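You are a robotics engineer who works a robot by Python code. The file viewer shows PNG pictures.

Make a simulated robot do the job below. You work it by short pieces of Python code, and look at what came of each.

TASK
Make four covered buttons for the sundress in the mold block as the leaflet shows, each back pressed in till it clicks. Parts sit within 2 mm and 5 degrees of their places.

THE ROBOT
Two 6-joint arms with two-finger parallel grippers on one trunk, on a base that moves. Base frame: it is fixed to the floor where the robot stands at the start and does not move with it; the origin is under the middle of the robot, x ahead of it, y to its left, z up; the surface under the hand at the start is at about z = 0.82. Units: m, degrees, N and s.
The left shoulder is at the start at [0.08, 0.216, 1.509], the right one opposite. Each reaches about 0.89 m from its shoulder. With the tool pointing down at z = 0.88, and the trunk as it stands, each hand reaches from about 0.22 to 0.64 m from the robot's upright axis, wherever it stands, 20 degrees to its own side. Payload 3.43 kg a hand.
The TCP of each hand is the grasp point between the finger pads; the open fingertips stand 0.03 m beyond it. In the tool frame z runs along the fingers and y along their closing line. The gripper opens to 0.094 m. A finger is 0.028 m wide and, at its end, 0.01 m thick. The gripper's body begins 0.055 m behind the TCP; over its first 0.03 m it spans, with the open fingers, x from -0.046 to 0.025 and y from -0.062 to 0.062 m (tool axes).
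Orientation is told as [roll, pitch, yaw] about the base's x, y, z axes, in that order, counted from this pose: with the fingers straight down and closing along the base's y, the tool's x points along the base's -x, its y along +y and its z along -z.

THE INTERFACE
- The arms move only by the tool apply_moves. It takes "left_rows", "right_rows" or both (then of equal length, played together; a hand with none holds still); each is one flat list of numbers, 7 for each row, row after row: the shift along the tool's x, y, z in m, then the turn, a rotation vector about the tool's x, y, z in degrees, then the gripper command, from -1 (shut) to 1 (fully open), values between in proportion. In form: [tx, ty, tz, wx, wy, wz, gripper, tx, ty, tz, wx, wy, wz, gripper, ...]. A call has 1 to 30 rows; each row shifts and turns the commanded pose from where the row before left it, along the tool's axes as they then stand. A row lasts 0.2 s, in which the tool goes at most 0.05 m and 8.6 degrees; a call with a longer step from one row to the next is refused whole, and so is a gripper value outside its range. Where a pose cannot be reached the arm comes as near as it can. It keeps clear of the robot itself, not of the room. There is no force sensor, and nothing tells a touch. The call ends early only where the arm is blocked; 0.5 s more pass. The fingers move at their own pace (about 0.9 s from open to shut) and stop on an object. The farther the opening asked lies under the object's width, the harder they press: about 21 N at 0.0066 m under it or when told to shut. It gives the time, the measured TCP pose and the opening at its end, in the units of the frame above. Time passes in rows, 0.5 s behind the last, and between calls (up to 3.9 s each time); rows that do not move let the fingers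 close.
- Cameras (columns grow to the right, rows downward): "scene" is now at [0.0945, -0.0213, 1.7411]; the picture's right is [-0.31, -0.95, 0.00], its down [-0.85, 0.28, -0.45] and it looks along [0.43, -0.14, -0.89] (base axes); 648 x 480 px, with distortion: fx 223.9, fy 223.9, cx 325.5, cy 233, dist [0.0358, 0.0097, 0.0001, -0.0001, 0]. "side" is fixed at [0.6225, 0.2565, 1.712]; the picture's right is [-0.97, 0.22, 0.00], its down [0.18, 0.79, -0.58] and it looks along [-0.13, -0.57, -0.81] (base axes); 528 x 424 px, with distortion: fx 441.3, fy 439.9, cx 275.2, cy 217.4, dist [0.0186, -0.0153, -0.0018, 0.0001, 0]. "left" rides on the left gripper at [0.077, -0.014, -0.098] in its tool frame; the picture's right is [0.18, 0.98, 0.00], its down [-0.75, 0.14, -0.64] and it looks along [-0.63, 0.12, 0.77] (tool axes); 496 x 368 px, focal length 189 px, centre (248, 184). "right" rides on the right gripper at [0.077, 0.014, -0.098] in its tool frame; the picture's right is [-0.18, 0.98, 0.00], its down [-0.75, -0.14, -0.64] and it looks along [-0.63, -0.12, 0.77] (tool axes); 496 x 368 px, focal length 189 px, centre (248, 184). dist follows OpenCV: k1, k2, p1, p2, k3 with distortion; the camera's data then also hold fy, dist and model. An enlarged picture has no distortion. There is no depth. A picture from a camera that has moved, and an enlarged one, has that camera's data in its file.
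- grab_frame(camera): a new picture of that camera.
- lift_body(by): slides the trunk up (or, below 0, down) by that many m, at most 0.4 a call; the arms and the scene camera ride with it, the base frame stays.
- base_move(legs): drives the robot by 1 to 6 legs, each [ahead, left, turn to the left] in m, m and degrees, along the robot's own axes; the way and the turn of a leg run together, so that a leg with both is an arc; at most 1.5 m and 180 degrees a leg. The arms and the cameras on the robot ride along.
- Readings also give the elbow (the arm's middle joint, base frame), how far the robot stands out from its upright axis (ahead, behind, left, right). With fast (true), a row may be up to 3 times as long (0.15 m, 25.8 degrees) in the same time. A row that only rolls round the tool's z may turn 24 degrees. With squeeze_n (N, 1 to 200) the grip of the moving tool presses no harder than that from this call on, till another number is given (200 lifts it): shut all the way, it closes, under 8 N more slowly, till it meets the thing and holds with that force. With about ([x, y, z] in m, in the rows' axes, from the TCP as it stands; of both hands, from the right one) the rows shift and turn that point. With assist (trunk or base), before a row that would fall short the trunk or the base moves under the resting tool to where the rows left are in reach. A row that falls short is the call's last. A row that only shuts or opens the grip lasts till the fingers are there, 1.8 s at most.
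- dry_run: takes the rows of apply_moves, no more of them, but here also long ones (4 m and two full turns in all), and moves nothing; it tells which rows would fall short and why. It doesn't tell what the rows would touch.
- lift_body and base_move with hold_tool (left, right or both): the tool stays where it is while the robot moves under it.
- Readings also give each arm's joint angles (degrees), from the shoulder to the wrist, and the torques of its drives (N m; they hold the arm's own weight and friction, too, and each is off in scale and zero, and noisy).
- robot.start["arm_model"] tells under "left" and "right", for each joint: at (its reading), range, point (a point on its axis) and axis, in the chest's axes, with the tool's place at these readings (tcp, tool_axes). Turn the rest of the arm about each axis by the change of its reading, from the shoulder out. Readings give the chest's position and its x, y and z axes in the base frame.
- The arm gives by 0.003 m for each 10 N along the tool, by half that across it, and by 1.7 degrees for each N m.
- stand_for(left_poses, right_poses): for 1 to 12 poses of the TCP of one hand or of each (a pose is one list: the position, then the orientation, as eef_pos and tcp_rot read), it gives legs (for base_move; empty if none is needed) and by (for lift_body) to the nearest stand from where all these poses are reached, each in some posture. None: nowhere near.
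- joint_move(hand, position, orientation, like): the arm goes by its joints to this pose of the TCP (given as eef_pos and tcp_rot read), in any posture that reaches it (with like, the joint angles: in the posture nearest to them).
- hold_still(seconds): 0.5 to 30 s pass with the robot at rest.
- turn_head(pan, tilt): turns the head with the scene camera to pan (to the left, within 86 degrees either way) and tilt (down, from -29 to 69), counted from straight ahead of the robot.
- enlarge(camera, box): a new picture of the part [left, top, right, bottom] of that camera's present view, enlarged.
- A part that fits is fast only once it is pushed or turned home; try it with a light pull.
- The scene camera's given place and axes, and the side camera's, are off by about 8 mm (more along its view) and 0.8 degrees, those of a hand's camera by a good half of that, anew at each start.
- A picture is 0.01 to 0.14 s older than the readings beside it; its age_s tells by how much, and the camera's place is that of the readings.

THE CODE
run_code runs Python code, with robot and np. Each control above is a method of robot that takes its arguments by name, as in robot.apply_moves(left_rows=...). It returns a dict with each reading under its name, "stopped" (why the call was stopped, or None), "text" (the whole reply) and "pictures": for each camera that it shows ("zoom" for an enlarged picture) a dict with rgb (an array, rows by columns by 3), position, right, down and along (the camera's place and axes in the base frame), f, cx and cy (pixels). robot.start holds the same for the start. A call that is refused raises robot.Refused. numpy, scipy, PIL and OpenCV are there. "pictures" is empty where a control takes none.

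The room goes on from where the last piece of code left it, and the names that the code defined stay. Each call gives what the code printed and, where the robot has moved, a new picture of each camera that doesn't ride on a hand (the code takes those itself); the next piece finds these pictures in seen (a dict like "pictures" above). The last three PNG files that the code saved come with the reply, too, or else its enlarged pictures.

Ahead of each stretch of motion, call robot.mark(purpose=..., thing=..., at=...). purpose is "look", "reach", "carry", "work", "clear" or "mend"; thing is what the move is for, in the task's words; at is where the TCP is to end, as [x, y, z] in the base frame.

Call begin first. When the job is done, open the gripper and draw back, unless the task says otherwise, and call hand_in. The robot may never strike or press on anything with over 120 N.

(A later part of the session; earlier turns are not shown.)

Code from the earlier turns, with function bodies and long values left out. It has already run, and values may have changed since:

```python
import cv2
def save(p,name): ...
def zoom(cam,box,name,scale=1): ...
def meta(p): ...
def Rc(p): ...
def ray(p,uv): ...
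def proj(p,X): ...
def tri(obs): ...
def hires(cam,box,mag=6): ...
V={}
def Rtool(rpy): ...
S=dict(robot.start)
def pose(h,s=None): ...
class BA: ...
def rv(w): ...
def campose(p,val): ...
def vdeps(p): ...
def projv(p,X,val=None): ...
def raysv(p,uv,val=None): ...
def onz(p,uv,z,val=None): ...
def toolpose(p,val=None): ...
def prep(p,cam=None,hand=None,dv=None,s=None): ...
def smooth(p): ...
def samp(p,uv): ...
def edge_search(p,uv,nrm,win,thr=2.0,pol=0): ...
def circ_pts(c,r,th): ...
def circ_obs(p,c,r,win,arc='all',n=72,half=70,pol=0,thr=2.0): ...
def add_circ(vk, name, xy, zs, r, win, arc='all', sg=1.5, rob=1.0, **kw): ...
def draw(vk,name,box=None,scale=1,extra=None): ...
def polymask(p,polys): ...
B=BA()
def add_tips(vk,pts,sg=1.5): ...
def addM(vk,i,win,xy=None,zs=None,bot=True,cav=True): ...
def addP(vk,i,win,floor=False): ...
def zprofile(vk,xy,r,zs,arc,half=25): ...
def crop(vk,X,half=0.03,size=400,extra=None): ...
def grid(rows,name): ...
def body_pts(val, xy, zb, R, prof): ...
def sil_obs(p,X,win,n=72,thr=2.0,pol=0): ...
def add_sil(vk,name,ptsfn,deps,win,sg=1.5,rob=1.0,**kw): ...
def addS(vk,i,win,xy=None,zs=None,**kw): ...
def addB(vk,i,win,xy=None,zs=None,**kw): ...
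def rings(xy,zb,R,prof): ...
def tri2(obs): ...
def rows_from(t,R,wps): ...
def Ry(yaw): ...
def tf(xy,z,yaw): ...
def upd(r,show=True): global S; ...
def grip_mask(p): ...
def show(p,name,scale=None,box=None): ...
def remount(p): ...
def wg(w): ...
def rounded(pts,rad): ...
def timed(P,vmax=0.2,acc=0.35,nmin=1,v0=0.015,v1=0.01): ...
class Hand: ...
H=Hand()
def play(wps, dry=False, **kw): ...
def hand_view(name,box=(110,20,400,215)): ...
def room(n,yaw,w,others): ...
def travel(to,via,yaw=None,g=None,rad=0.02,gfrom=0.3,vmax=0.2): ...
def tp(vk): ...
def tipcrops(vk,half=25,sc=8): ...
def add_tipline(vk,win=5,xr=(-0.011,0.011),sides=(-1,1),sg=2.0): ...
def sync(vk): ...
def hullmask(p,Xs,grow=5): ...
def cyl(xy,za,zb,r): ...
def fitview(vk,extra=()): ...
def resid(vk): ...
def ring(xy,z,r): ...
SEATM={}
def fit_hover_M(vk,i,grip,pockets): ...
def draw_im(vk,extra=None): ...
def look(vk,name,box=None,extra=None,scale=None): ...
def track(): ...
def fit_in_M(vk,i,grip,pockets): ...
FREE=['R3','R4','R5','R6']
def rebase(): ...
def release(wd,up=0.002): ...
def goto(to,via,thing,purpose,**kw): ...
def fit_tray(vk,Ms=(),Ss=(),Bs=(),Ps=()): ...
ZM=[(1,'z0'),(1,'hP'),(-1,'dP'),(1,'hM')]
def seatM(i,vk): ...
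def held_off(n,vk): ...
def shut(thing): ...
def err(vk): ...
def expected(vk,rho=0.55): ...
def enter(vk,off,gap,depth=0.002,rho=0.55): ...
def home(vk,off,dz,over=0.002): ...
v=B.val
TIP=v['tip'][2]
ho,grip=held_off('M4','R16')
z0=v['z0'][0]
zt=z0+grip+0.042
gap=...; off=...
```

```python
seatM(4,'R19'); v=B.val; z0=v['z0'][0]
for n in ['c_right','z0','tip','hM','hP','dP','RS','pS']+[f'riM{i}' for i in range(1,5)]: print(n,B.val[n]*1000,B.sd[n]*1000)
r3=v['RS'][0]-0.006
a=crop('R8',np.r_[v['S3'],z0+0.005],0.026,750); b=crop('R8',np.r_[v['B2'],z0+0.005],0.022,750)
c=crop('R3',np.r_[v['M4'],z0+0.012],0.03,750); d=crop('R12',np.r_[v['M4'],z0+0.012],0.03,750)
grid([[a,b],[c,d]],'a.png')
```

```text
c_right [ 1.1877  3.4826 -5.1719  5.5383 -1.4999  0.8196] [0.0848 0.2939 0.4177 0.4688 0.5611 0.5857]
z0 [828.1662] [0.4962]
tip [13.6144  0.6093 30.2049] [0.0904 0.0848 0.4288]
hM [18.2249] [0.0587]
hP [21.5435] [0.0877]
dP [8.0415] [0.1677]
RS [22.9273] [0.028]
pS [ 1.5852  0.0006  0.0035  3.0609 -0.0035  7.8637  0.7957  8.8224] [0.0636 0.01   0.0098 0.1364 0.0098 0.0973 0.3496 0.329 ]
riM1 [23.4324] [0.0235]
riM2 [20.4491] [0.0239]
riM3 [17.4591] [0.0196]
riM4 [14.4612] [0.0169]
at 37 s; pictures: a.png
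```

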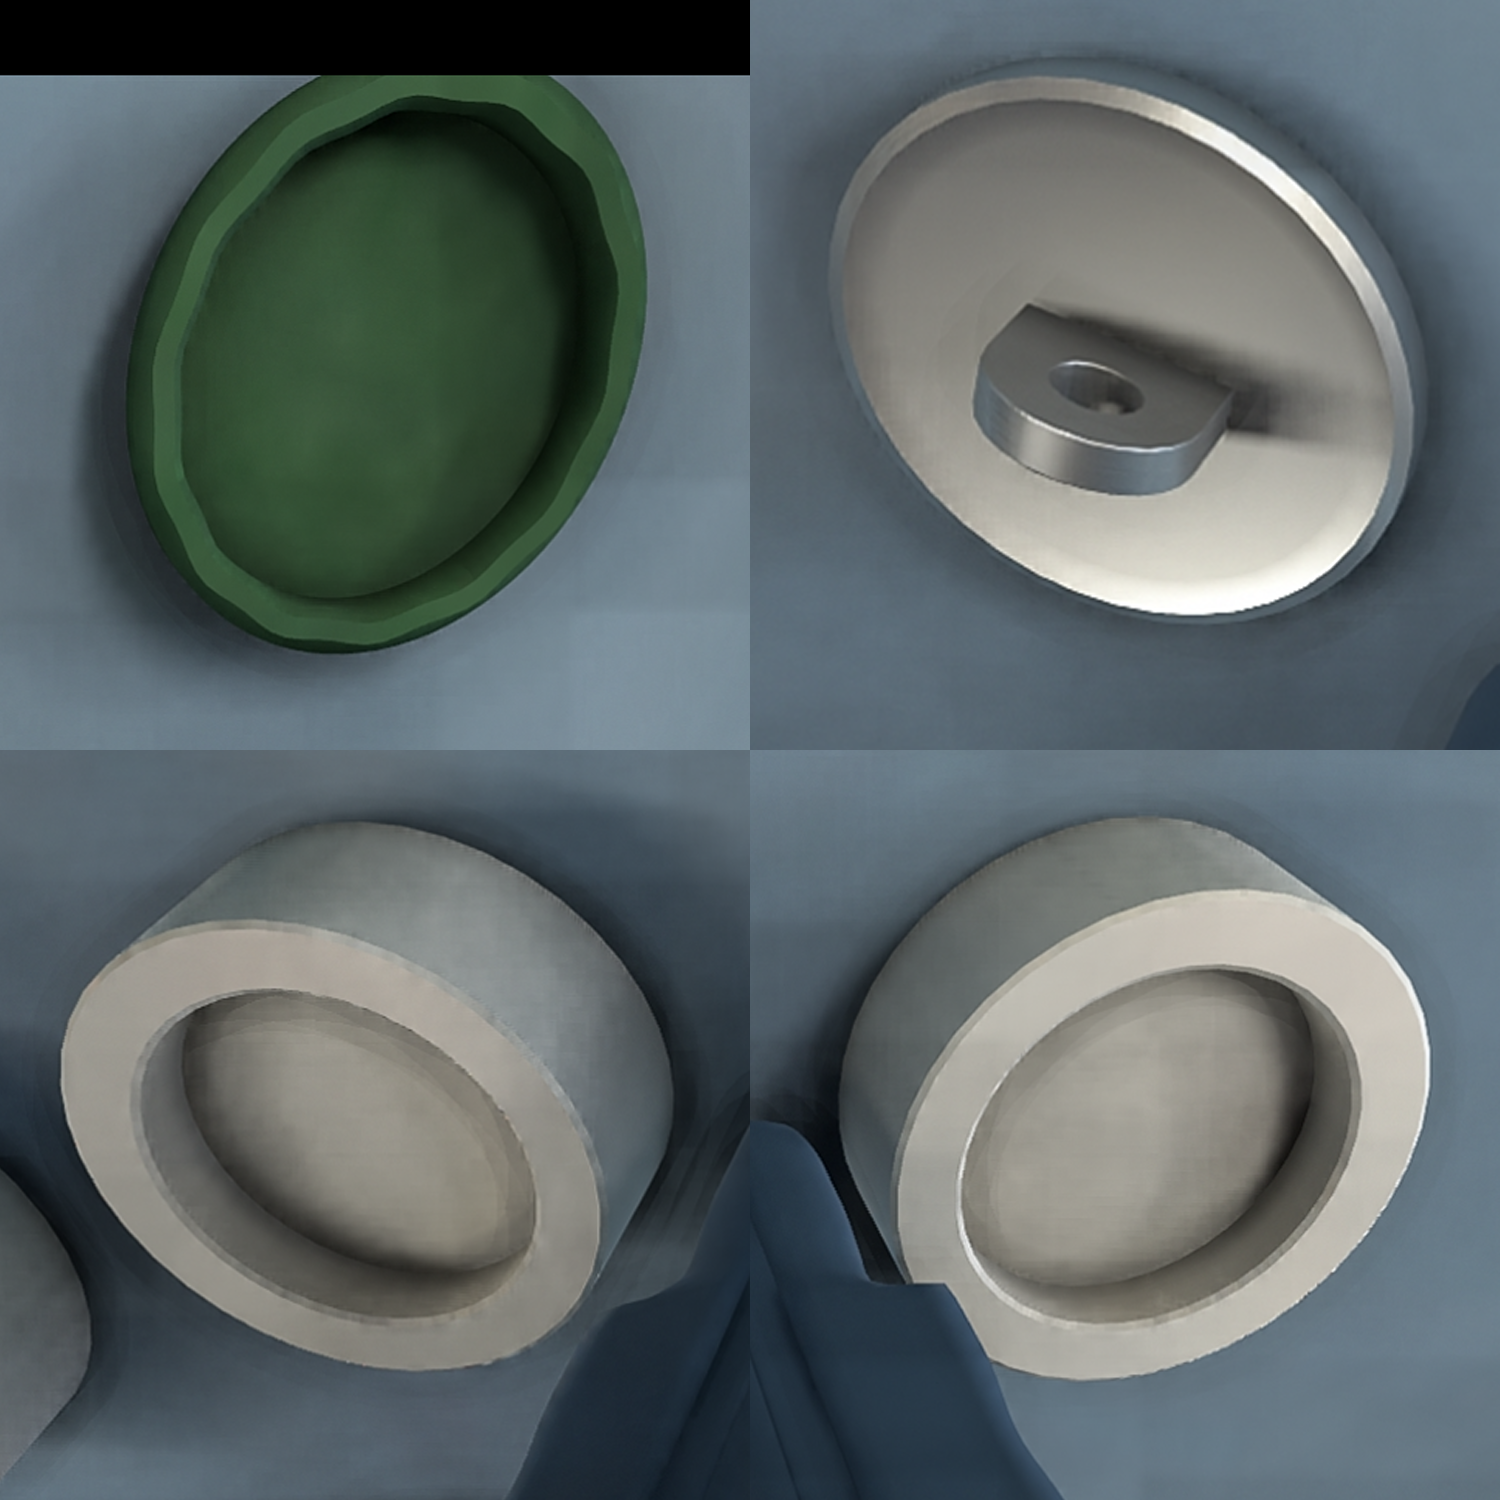

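```python
rebase(); v=B.val; z0=v['z0'][0]; TIP=v['tip'][2]
robot.mark(purpose='clear',thing='smallest mold',at=(H.t+[0,0,0.002]).tolist())
play(release(0.048))
goto(np.r_[v['S1'],z0+0.0047+TIP],(z0+0.078,z0+0.066),'red shell','reach',g=wg(0.056),rad=0.014,gfrom=0.15)
p=hand_view('R20',(120,60,400,215))
fit_tray('R20',Ss=[1,3]); print('err',err('R20')*1000,'offset',(v['S1']-tp('R20')[0][:2])*1000)
look('R20','r1.png',scale=0.8)
V['sd1']=prep(hires('side',[300,235,380,375])); show(V['sd1'],'r2.png')
```

```text
t 38.3 stopped None pos [0.4021, -0.2415, 0.8834] rot [0.1, 0.0, 20.3] w 0.0476 chest [-0.0002, 0.0009, 1.4198] 
  q [35.1, -15.0, 0.0, 116.8, 0.1, -101.8, -35.1] tq [-0.82, 4.57, 0.1, 10.05, 0.06, 0.0, 0.08]
  aim [ 0.4017 -0.2401  0.883 ] 20.3
t 41.0 stopped None pos [0.5994, -0.0795, 0.8648] rot [0.1, 0.1, 20.2] w 0.0561 chest [-0.0002, 0.0009, 1.4198] 
  q [8.4, 16.7, 0.0, 77.4, 0.1, -94.2, -8.4] tq [-1.33, 18.78, 0.31, 9.49, 0.12, -0.04, 0.08]
  aim [ 0.5989 -0.0795  0.8631] 20.3
{'S1': (72, 0.27), 'S3': (52, 0.5), 'tl-1': (20, 0.17), 'tl1': (20, 1.53)}
tool [ 0.5988 -0.0799  0.8645] [ 0.1328  0.1153 20.2222] seen-aim [-0.1284 -0.3807  1.3822] tip over floor 6.347191437861666
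err [-0.7034 -0.6738  0.151 ] offset [0.3255 0.4393]
at 41 s; pictures: scene, side, r1.png, r2.png
```

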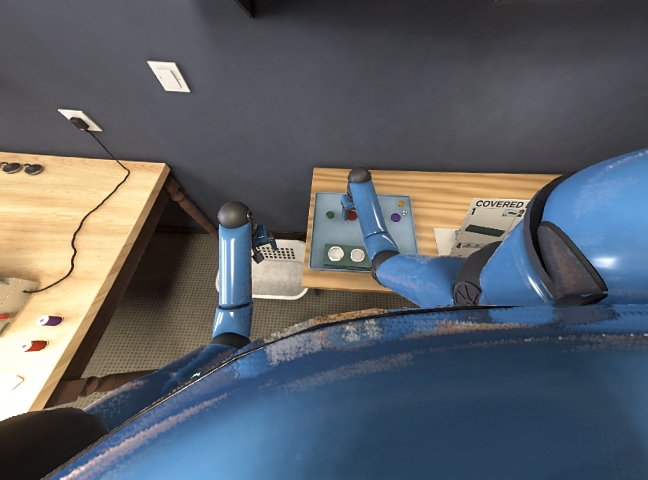

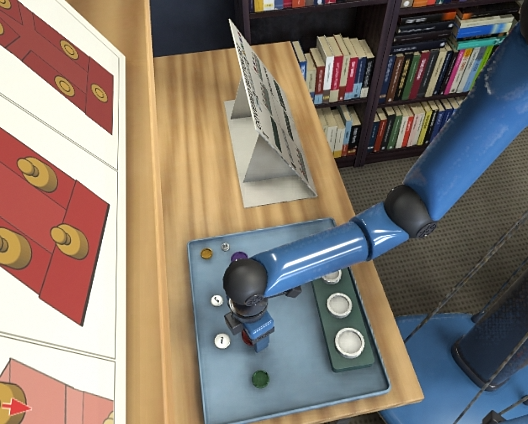

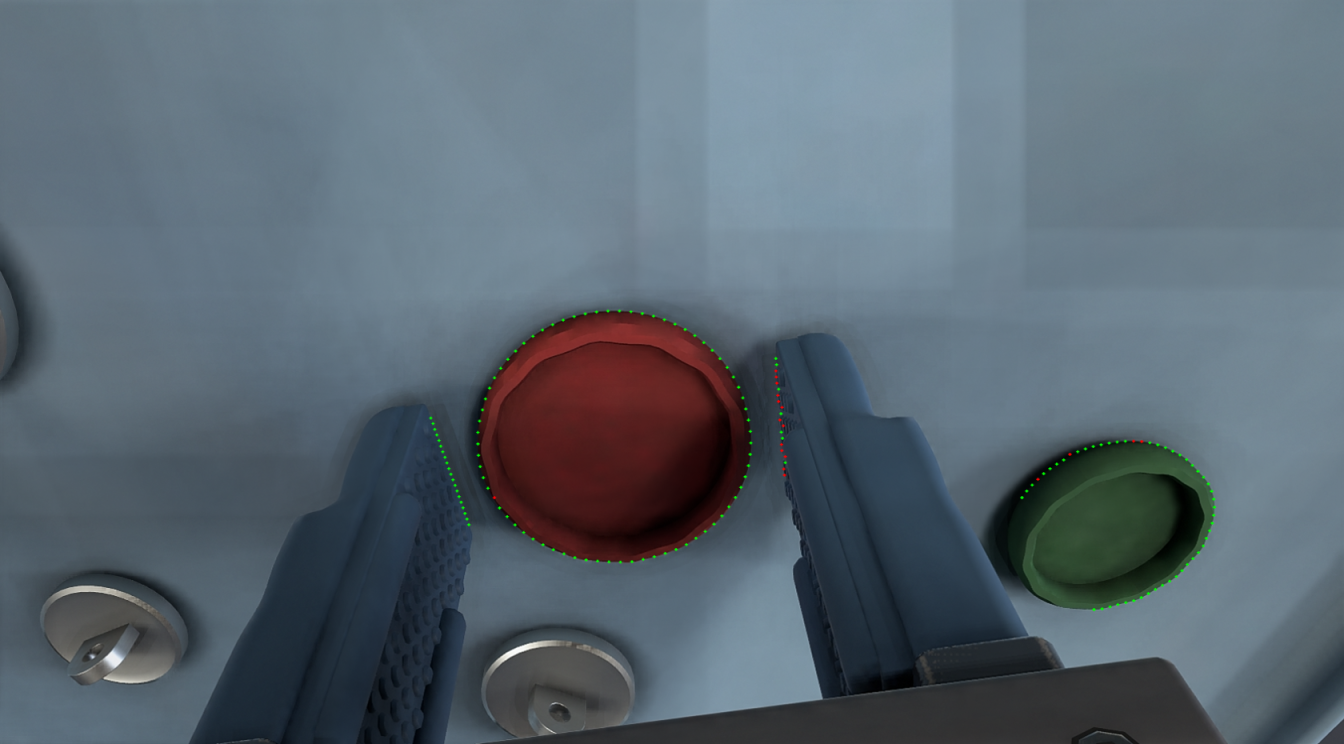

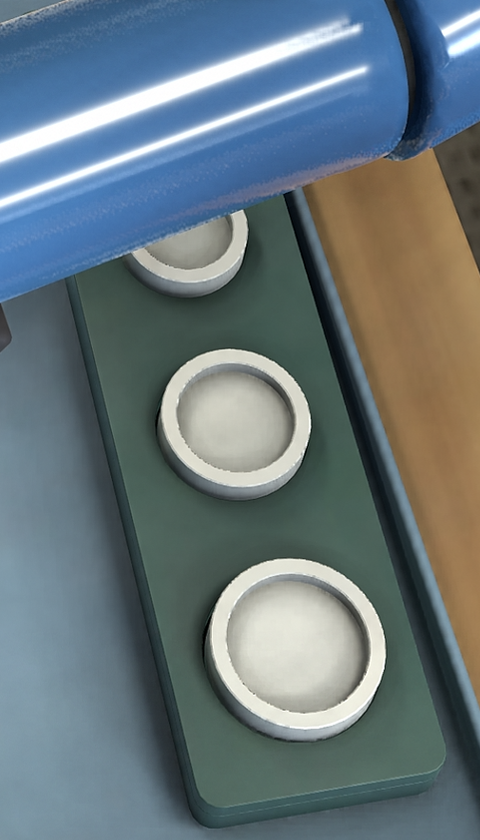

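```python
for k in ['R8','R12','R16','R20']: B.terms.pop((k,'tl1'),None)
B.solve(iters=3); v=B.val; z0=v['z0'][0]; TIP=v['tip'][2]; print(v['tip'],B.sd['tip'],'tip over floor',tp('R20')[0][2]-TIP-z0)
lib5=r'''
def fit_tray(vk,Ms=(),Ss=(),Bs=(),Ps=()):
    p=V[vk]
    for win in [14,9,6,4,3]:
        for i in Ms: addM(vk,i,win)
        for i in Ss: addS(vk,i,win)
        for i in Bs: addB(vk,i,win)
        for i in Ps: addP(vk,i,win)
        fitview(vk)
    add_tipline(vk,sides=(-1,)); B.solve(iters=3); FREE.append(vk)
    t,e=tp(vk); print(resid(vk)); print('tool',t,e,'seen-aim',(t-p['aim'])*1000,'tip over floor',(t[2]-B.val['tip'][2]-B.val['z0'][0])*1000)
def zsum(zs,val=None): return sum(s*(val or B.val)[n][0] for s,n in zs)
def RSi(i): return B.val['RS'][0]-0.003*(i-1)
SEATS={}
def landmarks(vk,win,occ,skip=()):
    p=V[vk]; gm=p['gm']; v=B.val
    sh=[body_pts(v,v[xy],zsum(zs),RSi(j),'pS') for j,(xy,zs) in SEATS.items()]
    p['mask']=gm|hullmask(p,occ+sh,4)
    for j,(xy,zs) in SEATM.items():
        if j in skip: continue
        add_circ(vk,f'M{j}o',xy,zs,f'roM{j}',win,pol=-1)
        if j not in SEATS: add_circ(vk,f'M{j}i',xy,zs,f'riM{j}',win,pol=1)
    p['mask']=gm
def fit_S(vk,i,zb,xy=None,newm=False,wins=(14,9,6,4,3)):
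    # zb: guess of the shell's underside height
    p=V[vk]; v=B.val; t,R=toolpose(p); p.setdefault('gm',p['mask'].copy())
    hx,hz=f'h{vk}',f'hz{vk}'
    B.add(hx,t[:2] if xy is None else xy,0.003); B.add(hz,zb,0.003); ex=[hx,hz]
    if newm:
        B.add(f'm{i}{vk}',v[SEATM[i][0]],0.0005); SEATM[i]=(f'm{i}{vk}',ZM); ex.append(f'm{i}{vk}')
    for win in wins:
        sunk=zsum(ZM)-v[hz][0]
        p['mask']=p['gm'].copy()
        if sunk>0.001:   # the near side is hidden by the mold's rim
            q=projv(p,ring(v[SEATM[i][0]],zsum(ZM),v[f'riM{i}'][0]-0.0007)); m=np.ones(p['mask'].shape,np.uint8)
            cv2.fillPoly(m,[q.astype(np.int32)],0); c=projv(p,np.r_[v[hx],zsum(ZM)]); m[int(c[1])-20:]=0; p['mask']|=m>0
        addS(vk,i,win,xy=hx,zs=[(1,hz)])
        landmarks(vk,win,[body_pts(v,v[hx],v[hz][0],RSi(i),'pS')])
        fitview(vk,ex)
    B.solve(iters=3)
    t,e=tp(vk); off=v[SEATM[i][0]]-v[hx]; gap=v[hz][0]-zsum(ZM)
    print(resid(vk)); print('tool',t,e,'err',err(vk)*1000)
    print('rel tool mm',(v[hx]-t[:2])*1000,'tip over shell bottom',(t[2]-v['tip'][2]-v[hz][0])*1000,'tip over mold',(t[2]-v['tip'][2]-zsum(ZM))*1000)
    print('to mold mm',off*1000,'gap mm',gap*1000,'mold in pocket',(v[SEATM[i][0]]-v[f'P{i}'])*1000); return off,gap
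def settle_shut(vk,n,tipz,thing,rho=0.7):
    expected(vk,rho); g=np.r_[B.val[n],B.val['z0'][0]+tipz+B.val['tip'][2]]
    robot.mark(purpose='reach',thing=thing,at=g.tolist())
    if np.linalg.norm(g-H.t)>0.0009: play([(g,H.yaw,H.g),(g,H.yaw,-1)])
    else: play([(H.t,H.yaw,-1)])
'''
exec(lib5)
settle_shut('R20','S1',0.0045,'red shell')
assert abs(S['right_gripper_width']-0.045)<0.002
rebase(); grip=0.0045+TIP; zt=z0+grip+0.044
goto(np.r_[v['m1'],zsum(ZM)+grip+0.003],(zt,zt),'red shell','carry',rad=0.014)
p=hand_view('R21',(60,60,340,215)); FREE.append('R21')
off,gap=fit_S('R21',1,toolpose(p)[0][2]-grip)
look('R21','r2.png',scale=0.9)
```

```text
[0.0136 0.0007 0.0302] [0.0001 0.0001 0.0004] tip over floor 0.005985953866988303
t 42.3 stopped None pos [0.5996, -0.0783, 0.8622] rot [0.0, 0.1, 20.2] w 0.0445 chest [-0.0003, 0.0009, 1.4198] 
  q [8.3, 16.8, 0.0, 77.2, 0.0, -94.0, -8.3] tq [-0.13, 17.57, 0.21, 9.34, 0.08, 0.03, 0.09]
  aim [ 0.599  -0.0795  0.863 ] 20.3
t 44.6 stopped None pos [0.4138, -0.011, 0.8981] rot [0.1, 0.2, 20.2] w 0.0445 chest [-0.0003, 0.0009, 1.4198] 
  q [-11.3, -6.6, 0.0, 111.9, 0.1, -105.3, 11.3] tq [-0.07, 7.19, 0.38, 10.28, 0.15, 0.04, 0.04]
  aim [ 0.4153 -0.0123  0.8977] 20.3
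{'S1': (50, 0.33), 'M1o': (27, 0.31), 'M1i': (26, 1.96), 'M2o': (72, 0.23), 'M2i': (72, 0.18), 'M3o': (20, 0.2), 'M3i': (12, 0.35)}
tool [ 0.4149 -0.0114  0.8983] [ 0.0837  0.1658 20.1755] err [-0.9238  0.62   -0.5682]
rel tool mm [-0.1695 -0.0684] tip over shell bottom 4.486187309204248 tip over mold 8.166495812369611
to mold mm [ 0.5234 -0.7735] gap mm 3.6803085031653637 mold in pocket [-0.4492 -0.1582]
at 45 s; pictures: scene, side, r2.png
```

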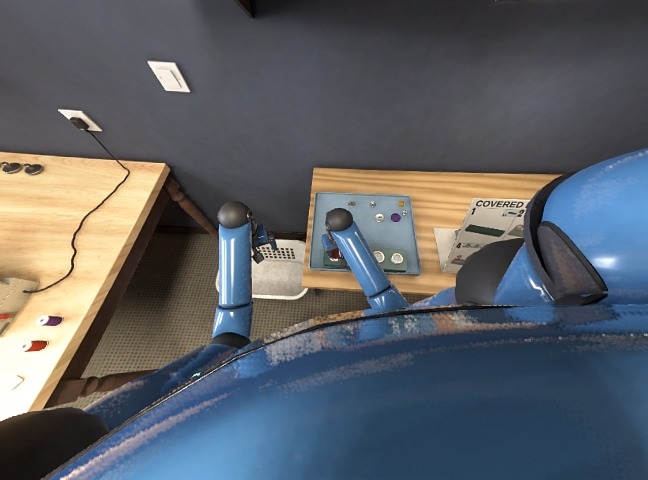

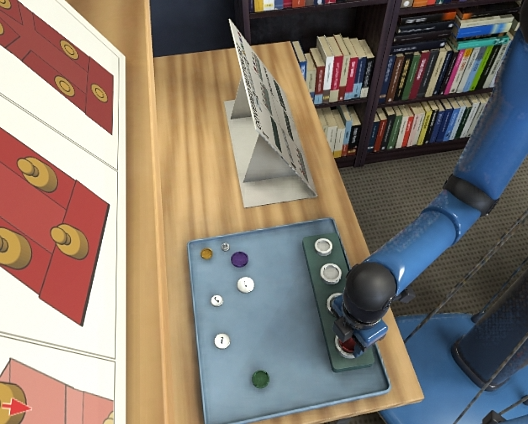

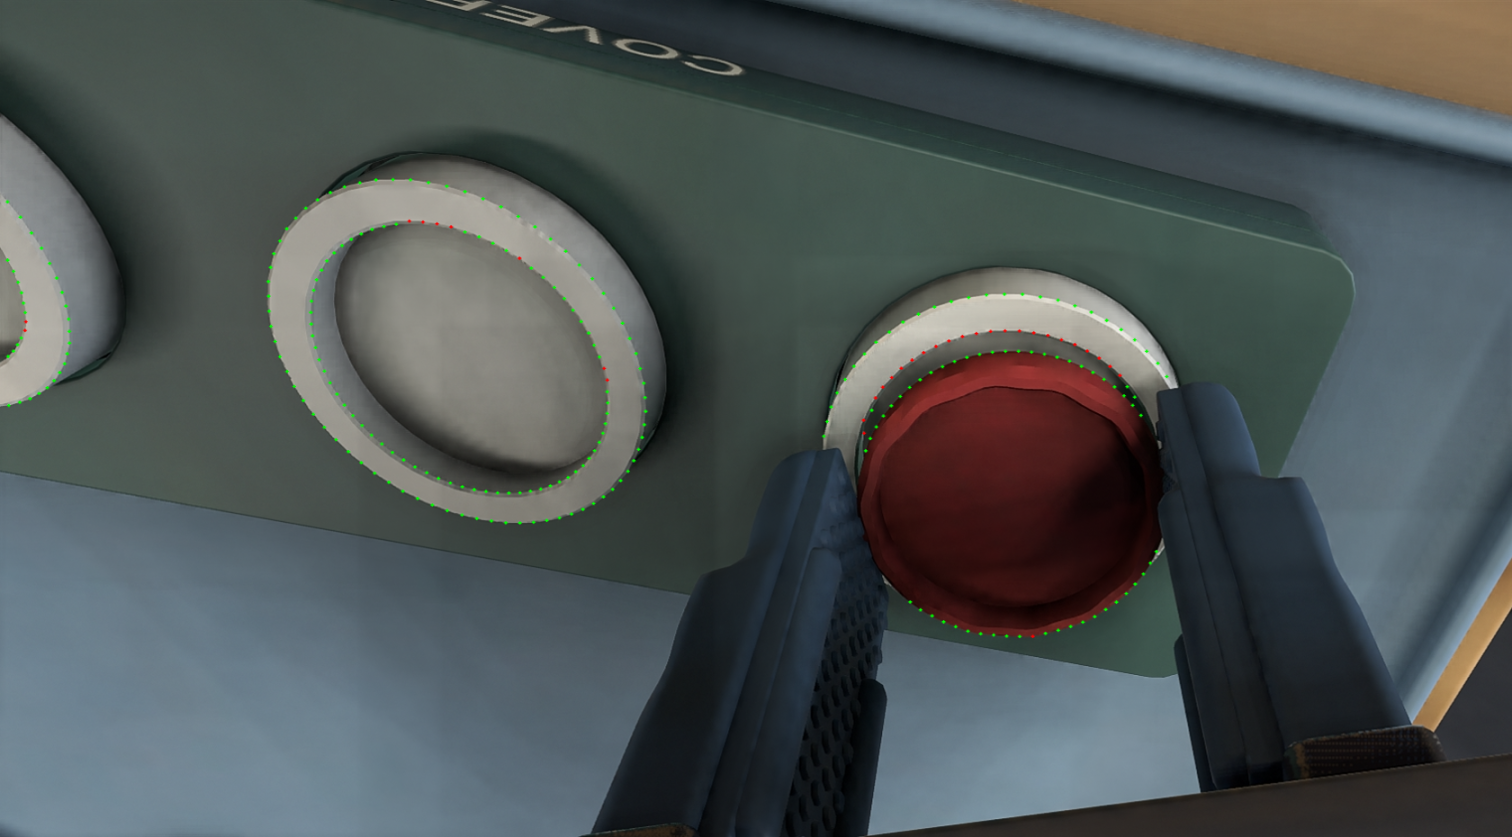

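```python
def enterS(vk,off,gap,depth,rho=0.55):
    expected(vk,rho); a=tp(vk)[0]; xy=a[:2]+off; z1=a[2]-gap
    return play([(np.r_[xy,z],H.yaw,H.g) for z in (z1+min(0.0015,gap*0.6),z1-0.0003,z1-depth*0.6,z1-depth)])
enterS('R21',off,gap,0.0039)
p=hand_view('R22',(60,60,340,215))
off,gap=fit_S('R22',1,toolpose(p)[0][2]-grip,newm=True)
look('R22','r2.png',scale=0.9)
```

```text
t 45.6 stopped None pos [0.4163, -0.0129, 0.8916] rot [0.0, 0.1, 20.2] w 0.0445 chest [-0.0006, 0.0009, 1.4199] 
  q [-11.2, -6.8, 0.0, 110.9, 0.0, -104.1, 11.2] tq [-0.35, 7.8, 0.3, 7.5, 0.14, 0.13, 0.0]
  aim [ 0.4154 -0.0122  0.8907] 20.3
{'S1': (33, 0.22), 'M1o': (43, 0.31), 'M1i': (12, 1.73), 'M2o': (72, 0.18), 'M2i': (72, 0.18), 'M3o': (13, 0.24)}
tool [ 0.4156 -0.0122  0.8912] [ 0.0498  0.0338 20.2321] err [-0.6359  0.2317 -0.3649]
rel tool mm [ 0.0383 -0.0073] tip over shell bottom 4.672040091673435 tip over mold 1.0088880745274809
to mold mm [-0.4629 -0.0454] gap mm -3.663152017145954 mold in pocket [-0.5907 -0.153 ]
at 46 s; pictures: scene, side, r2.png
```

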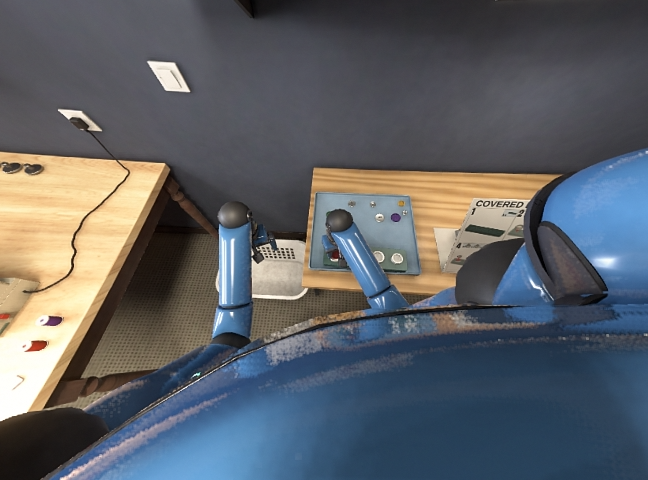

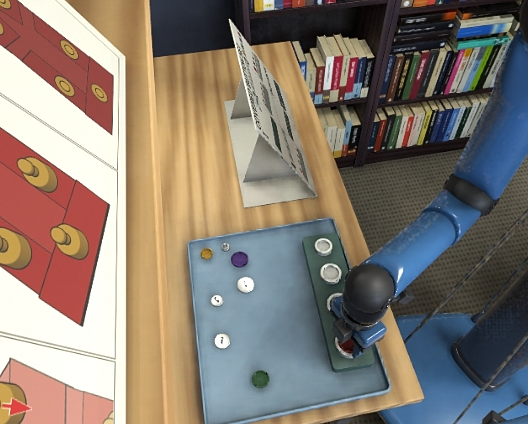

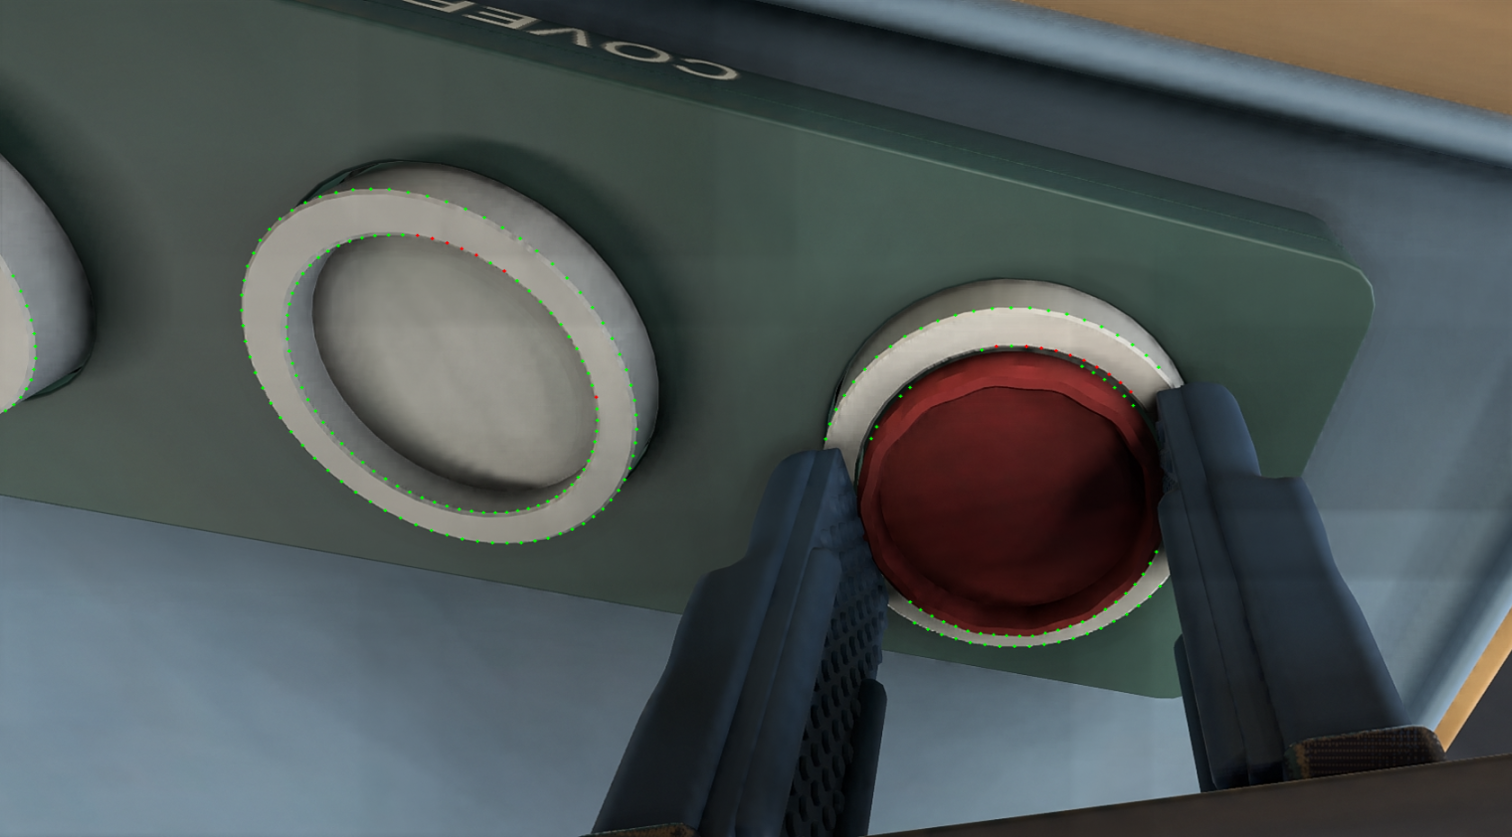

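```python
rebase()
robot.mark(purpose='clear',thing='red shell',at=H.t.tolist())
play(release(0.052,up=0))
p=hand_view('R23',(60,60,340,215))
off,gap=fit_S('R23',1,zsum(ZM)-0.005,xy=v[SEATM[1][0]],newm=True)
look('R23','r2.png',scale=0.9)
```

```text
t 46.4 stopped None pos [0.4164, -0.0126, 0.8916] rot [0.0, 0.0, 20.2] w 0.0518 chest [-0.0006, 0.0009, 1.4198] 
  q [-11.2, -6.7, 0.0, 110.9, 0.0, -104.1, 11.2] tq [-0.41, 6.3, 0.21, 8.38, 0.05, 0.06, 0.11]
  aim [ 0.4156 -0.0126  0.8904] 20.3
{'S1': (41, 0.24), 'M1o': (48, 0.18), 'M2o': (71, 0.25), 'M2i': (72, 0.2), 'M3o': (12, 0.15)}
tool [ 0.4157 -0.0119  0.8913] [ 0.0395 -0.0336 20.2376] err [-0.5198  0.5228 -0.2924]
rel tool mm [-0.3667 -0.9526] tip over shell bottom 6.255595893137622 tip over mold 1.039785403218918
to mold mm [-0.0946  0.5551] gap mm -5.215810489918704 mold in pocket [-0.5101 -0.1993]
at 46 s; pictures: scene, side, r2.png
```

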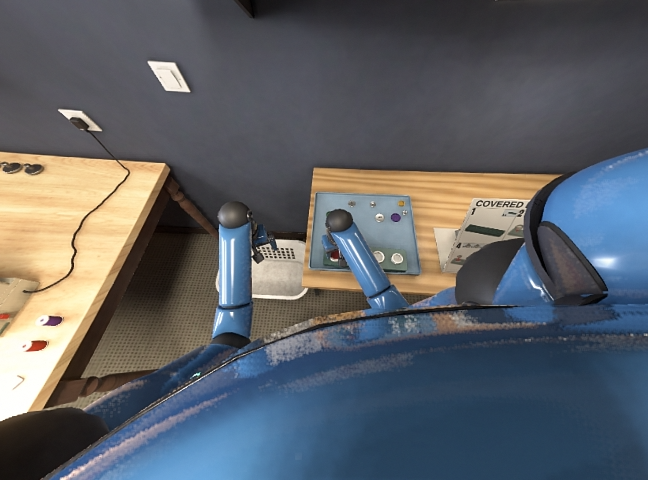

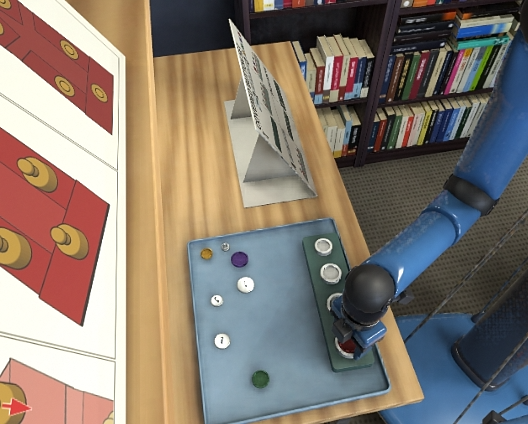

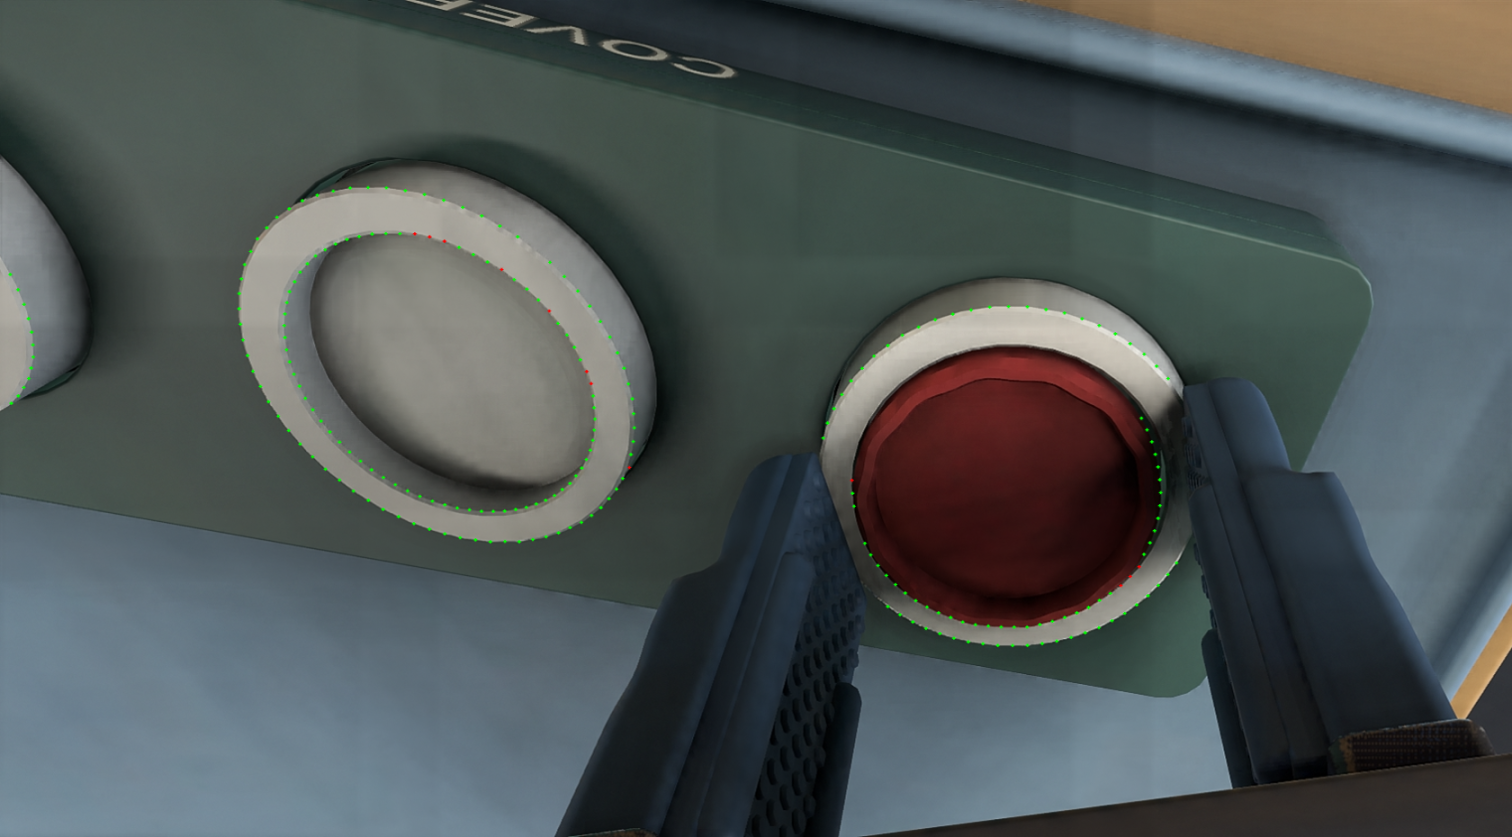

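```python
v=B.val; z0=v['z0'][0]
def scan(obs,drs,dzs,half=60,name=None):
    # obs: (view, xy, zref, R): gradient score over (R-dr, zref+dz) on the far arc
    Sx=np.zeros((len(drs),len(dzs)))
    for vk,xy,zr,R in obs:
        p=V[vk]; t,_=campose(p,B.val); a0=np.arctan2(t[1]-xy[1],t[0]-xy[0])+np.pi; th=a0+np.radians(np.linspace(-half,half,41))
        I=np.array([[samp(p,projv(p,circ_pts(np.r_[xy,zr+dz],R-dr,th))[None])[0].mean(1) for dz in dzs] for dr in drs])
        G=np.abs(np.gradient(I,axis=0)).mean(2); Sx+=G/G.max()
    return Sx
drs=np.arange(-0.001,0.0015,0.0001); dzs=np.arange(-0.008,-0.004,0.0001)
Sx=scan([('R3',v['M4'],z0+v['hM'][0],0.0145),('R12',v['M4'],z0+v['hM'][0],0.0145),('R16',v['M4'],z0+v['hM'][0],0.0145),('R8',v['M2'],z0+v['hM'][0],0.0205),('R23',v['m2'],zsum(ZM),0.0205),('R17',v['m3'],zsum(ZM),0.0175),('R17',v['m2'],zsum(ZM),0.0205),('R0',v['M1'],z0+v['hM'][0],0.0235)],drs,dzs,75)
j=np.unravel_index(Sx.argmax(),Sx.shape); print('mold cavity dr,dz',drs[j[0]],dzs[j[1]],Sx.max())
drs=np.arange(0.002,0.0045,0.0001); dzs=np.arange(0.001,0.005,0.0001)
Sx=scan([('R8',v['S3'],z0,0.017),('R20',v['S3'],z0,0.017),('R20',v['S1'],z0,0.023),('R0',v['S1'],z0,0.023),('R0',v['S3'],z0,0.017),('L0',v['S4'],z0,0.014),('R2',v['S2'],z0,0.02)],drs,dzs,75)
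j=np.unravel_index(Sx.argmax(),Sx.shape); print('shell floor dr,dz',drs[j[0]],dzs[j[1]],Sx.max()); sdr,sdz=drs[j[0]],dzs[j[1]]
def bright(im,g=0.6): return (255*(im/255.)**g).astype(np.uint8)
V['sd2']=prep(hires('side',[320,310,385,375]))
grid([[bright(crop('R8',np.r_[v['S3'],z0+0.005],0.026,700,[ring(v['S3'],z0+sdz,0.017-sdr)])),bright(crop('R20',np.r_[v['S3'],z0+0.005],0.026,700,[ring(v['S3'],z0+sdz,0.017-sdr)]))],
      [bright(crop('R23',np.r_[v['hR23'],zsum(ZM)],0.032,700,[ring(v['hR23'],v['hzR23'][0]+sdz,0.023-sdr)])),crop('sd2',np.r_[v['hR23'],zsum(ZM)],0.04,700)]],'a.png')
```

```text
mold cavity dr,dz 0.00010000000000000048 -0.00640000000000001 7.888462126255035
shell floor dr,dz 0.0029999999999999983 0.003700000000000001 6.824965417385101
at 46 s; pictures: a.png
```

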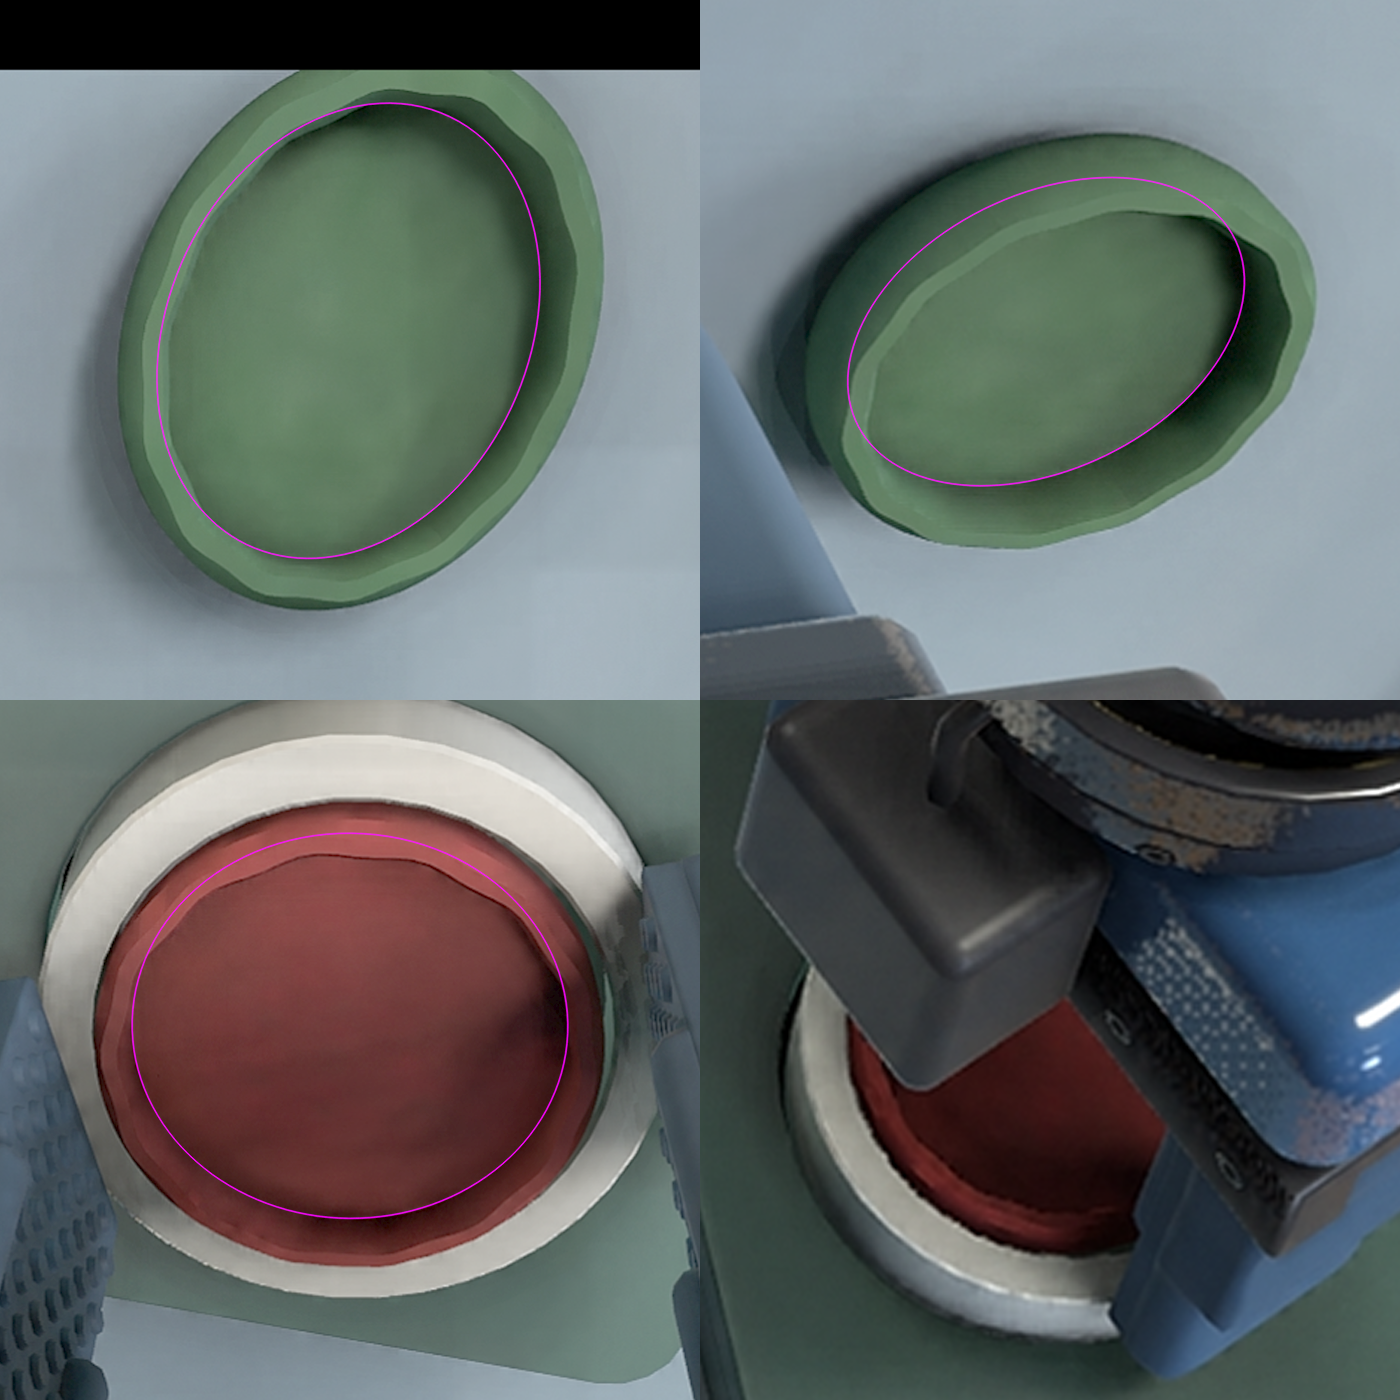

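```python
SEATS[1]=('hR23',[(1,'hzR23')])
def ortho(vk,x0,x1,y0,y1,z,s=5000):
    xs=np.arange(x1,x0,-1/s); ys=np.arange(y1,y0,-1/s); X,Y=np.meshgrid(xs,ys,indexing='ij')
    uv=projv(V[vk],np.stack([X,Y,np.full_like(X,z)],-1)).astype(np.float32)-0.5
    im=cv2.remap(V[vk]['rgb'],uv[...,0],uv[...,1],cv2.INTER_CUBIC)
    for y in np.arange(np.ceil(y0*100),y1*100): 
        u=int((y1-y/100)*s); cv2.line(im,(u,0),(u,12),(255,0,0),1); cv2.putText(im,str(int(y)),(u-14,26),0,0.4,(255,0,0),1)
    for x in np.arange(np.ceil(x0*100),x1*100): 
        u=int((x1-x/100)*s); cv2.line(im,(0,u),(12,u),(255,0,0),1); cv2.putText(im,str(int(x)),(14,u+4),0,0.4,(255,0,0),1)
    return im
grid([[bright(ortho(k,0.57,0.73,-0.35,-0.25,z0+dz),0.8) for k in ['R0','R1','sd0']] for dz in (0,0.008)],'a.png')
```

```text
at 46 s; pictures: a.png
```

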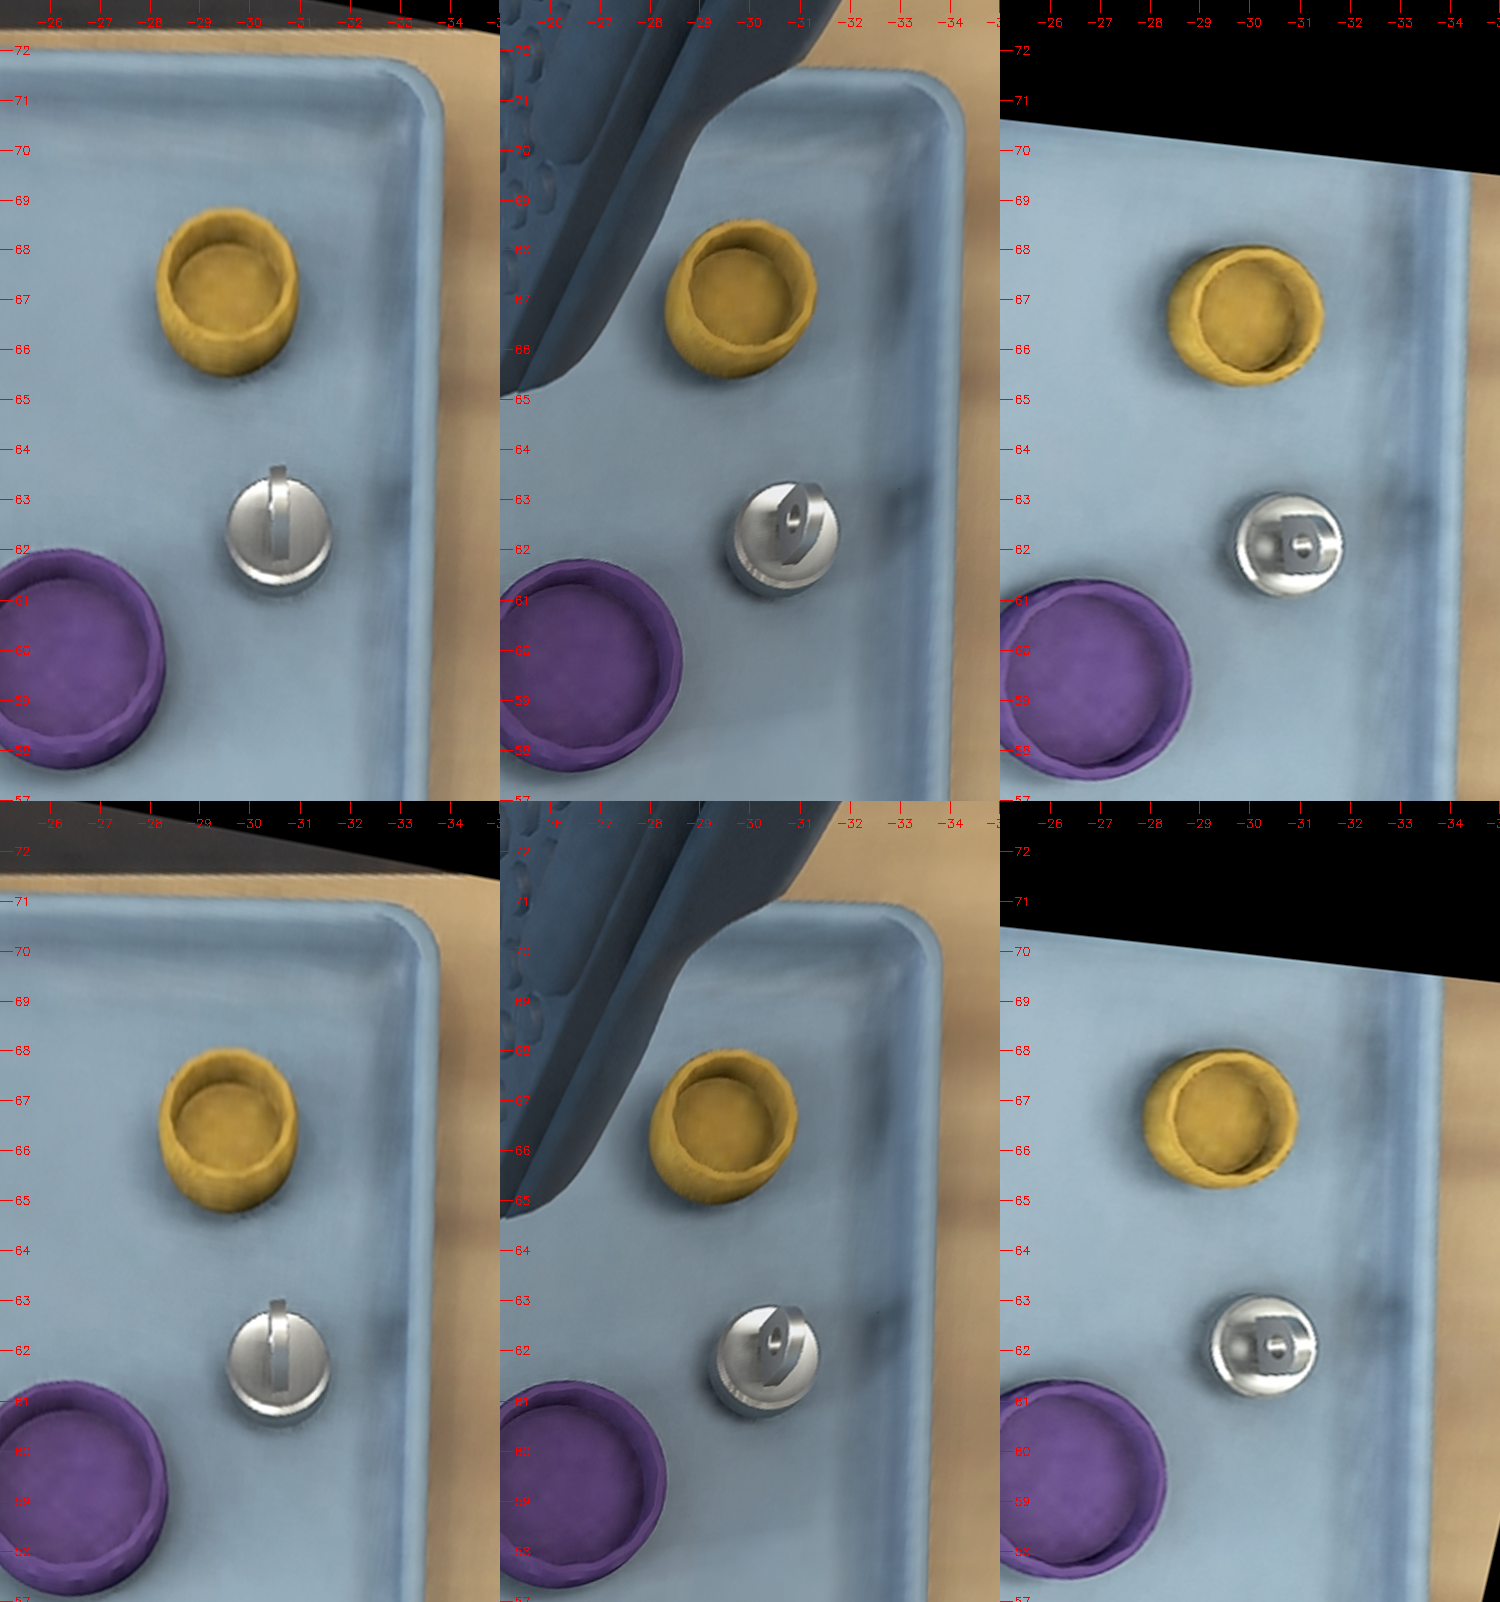

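```python
rebase(); v=B.val; z0=v['z0'][0]; TIP=v['tip'][2]
goto(np.r_[v['S2'],z0+0.0048+TIP],(z0+0.078,z0+0.066),'purple shell','reach',g=wg(0.0475),yaw=32,rad=0.014,gfrom=0.15)
p=hand_view('R24',(120,60,400,215))
fit_tray('R24',Ss=[2,4]); print('err',err('R24')*1000,'offset',(v['S2']-tp('R24')[0][:2])*1000)
look('R24','r1.png',scale=0.8)
V['sd3']=prep(hires('side',[320,310,385,375])); V['sc3']=prep(hires('scene',[300,230,400,280]))
grid([[crop(k,np.r_[v['hR23'],zsum(ZM)],0.04,700) for k in ['sd3','sc3']]],'r2.png')
```

```text
t 49.2 stopped None pos [0.5923, -0.2636, 0.8633] rot [0.0, -0.2, 32.0] w 0.048 chest [0.0, 0.0009, 1.4198] 
  q [31.7, 15.5, 0.0, 79.1, 0.1, -94.4, -43.5] tq [-0.54, 16.8, 0.06, 10.1, 0.0, -0.03, 0.05]
  aim [ 0.5943 -0.2634  0.8633] 32.0
{'S2': (72, 0.29), 'tl-1': (20, 0.42)}
tool [ 0.5938 -0.2636  0.8637] [ 0.0074 -0.164  32.0156] seen-aim [-0.531  -0.2226  0.4366] tip over floor 5.548389101896811
err [-1.0471 -0.3962 -0.6684] offset [0.5832 0.167 ]
at 49 s; pictures: scene, side, r1.png, r2.png
```

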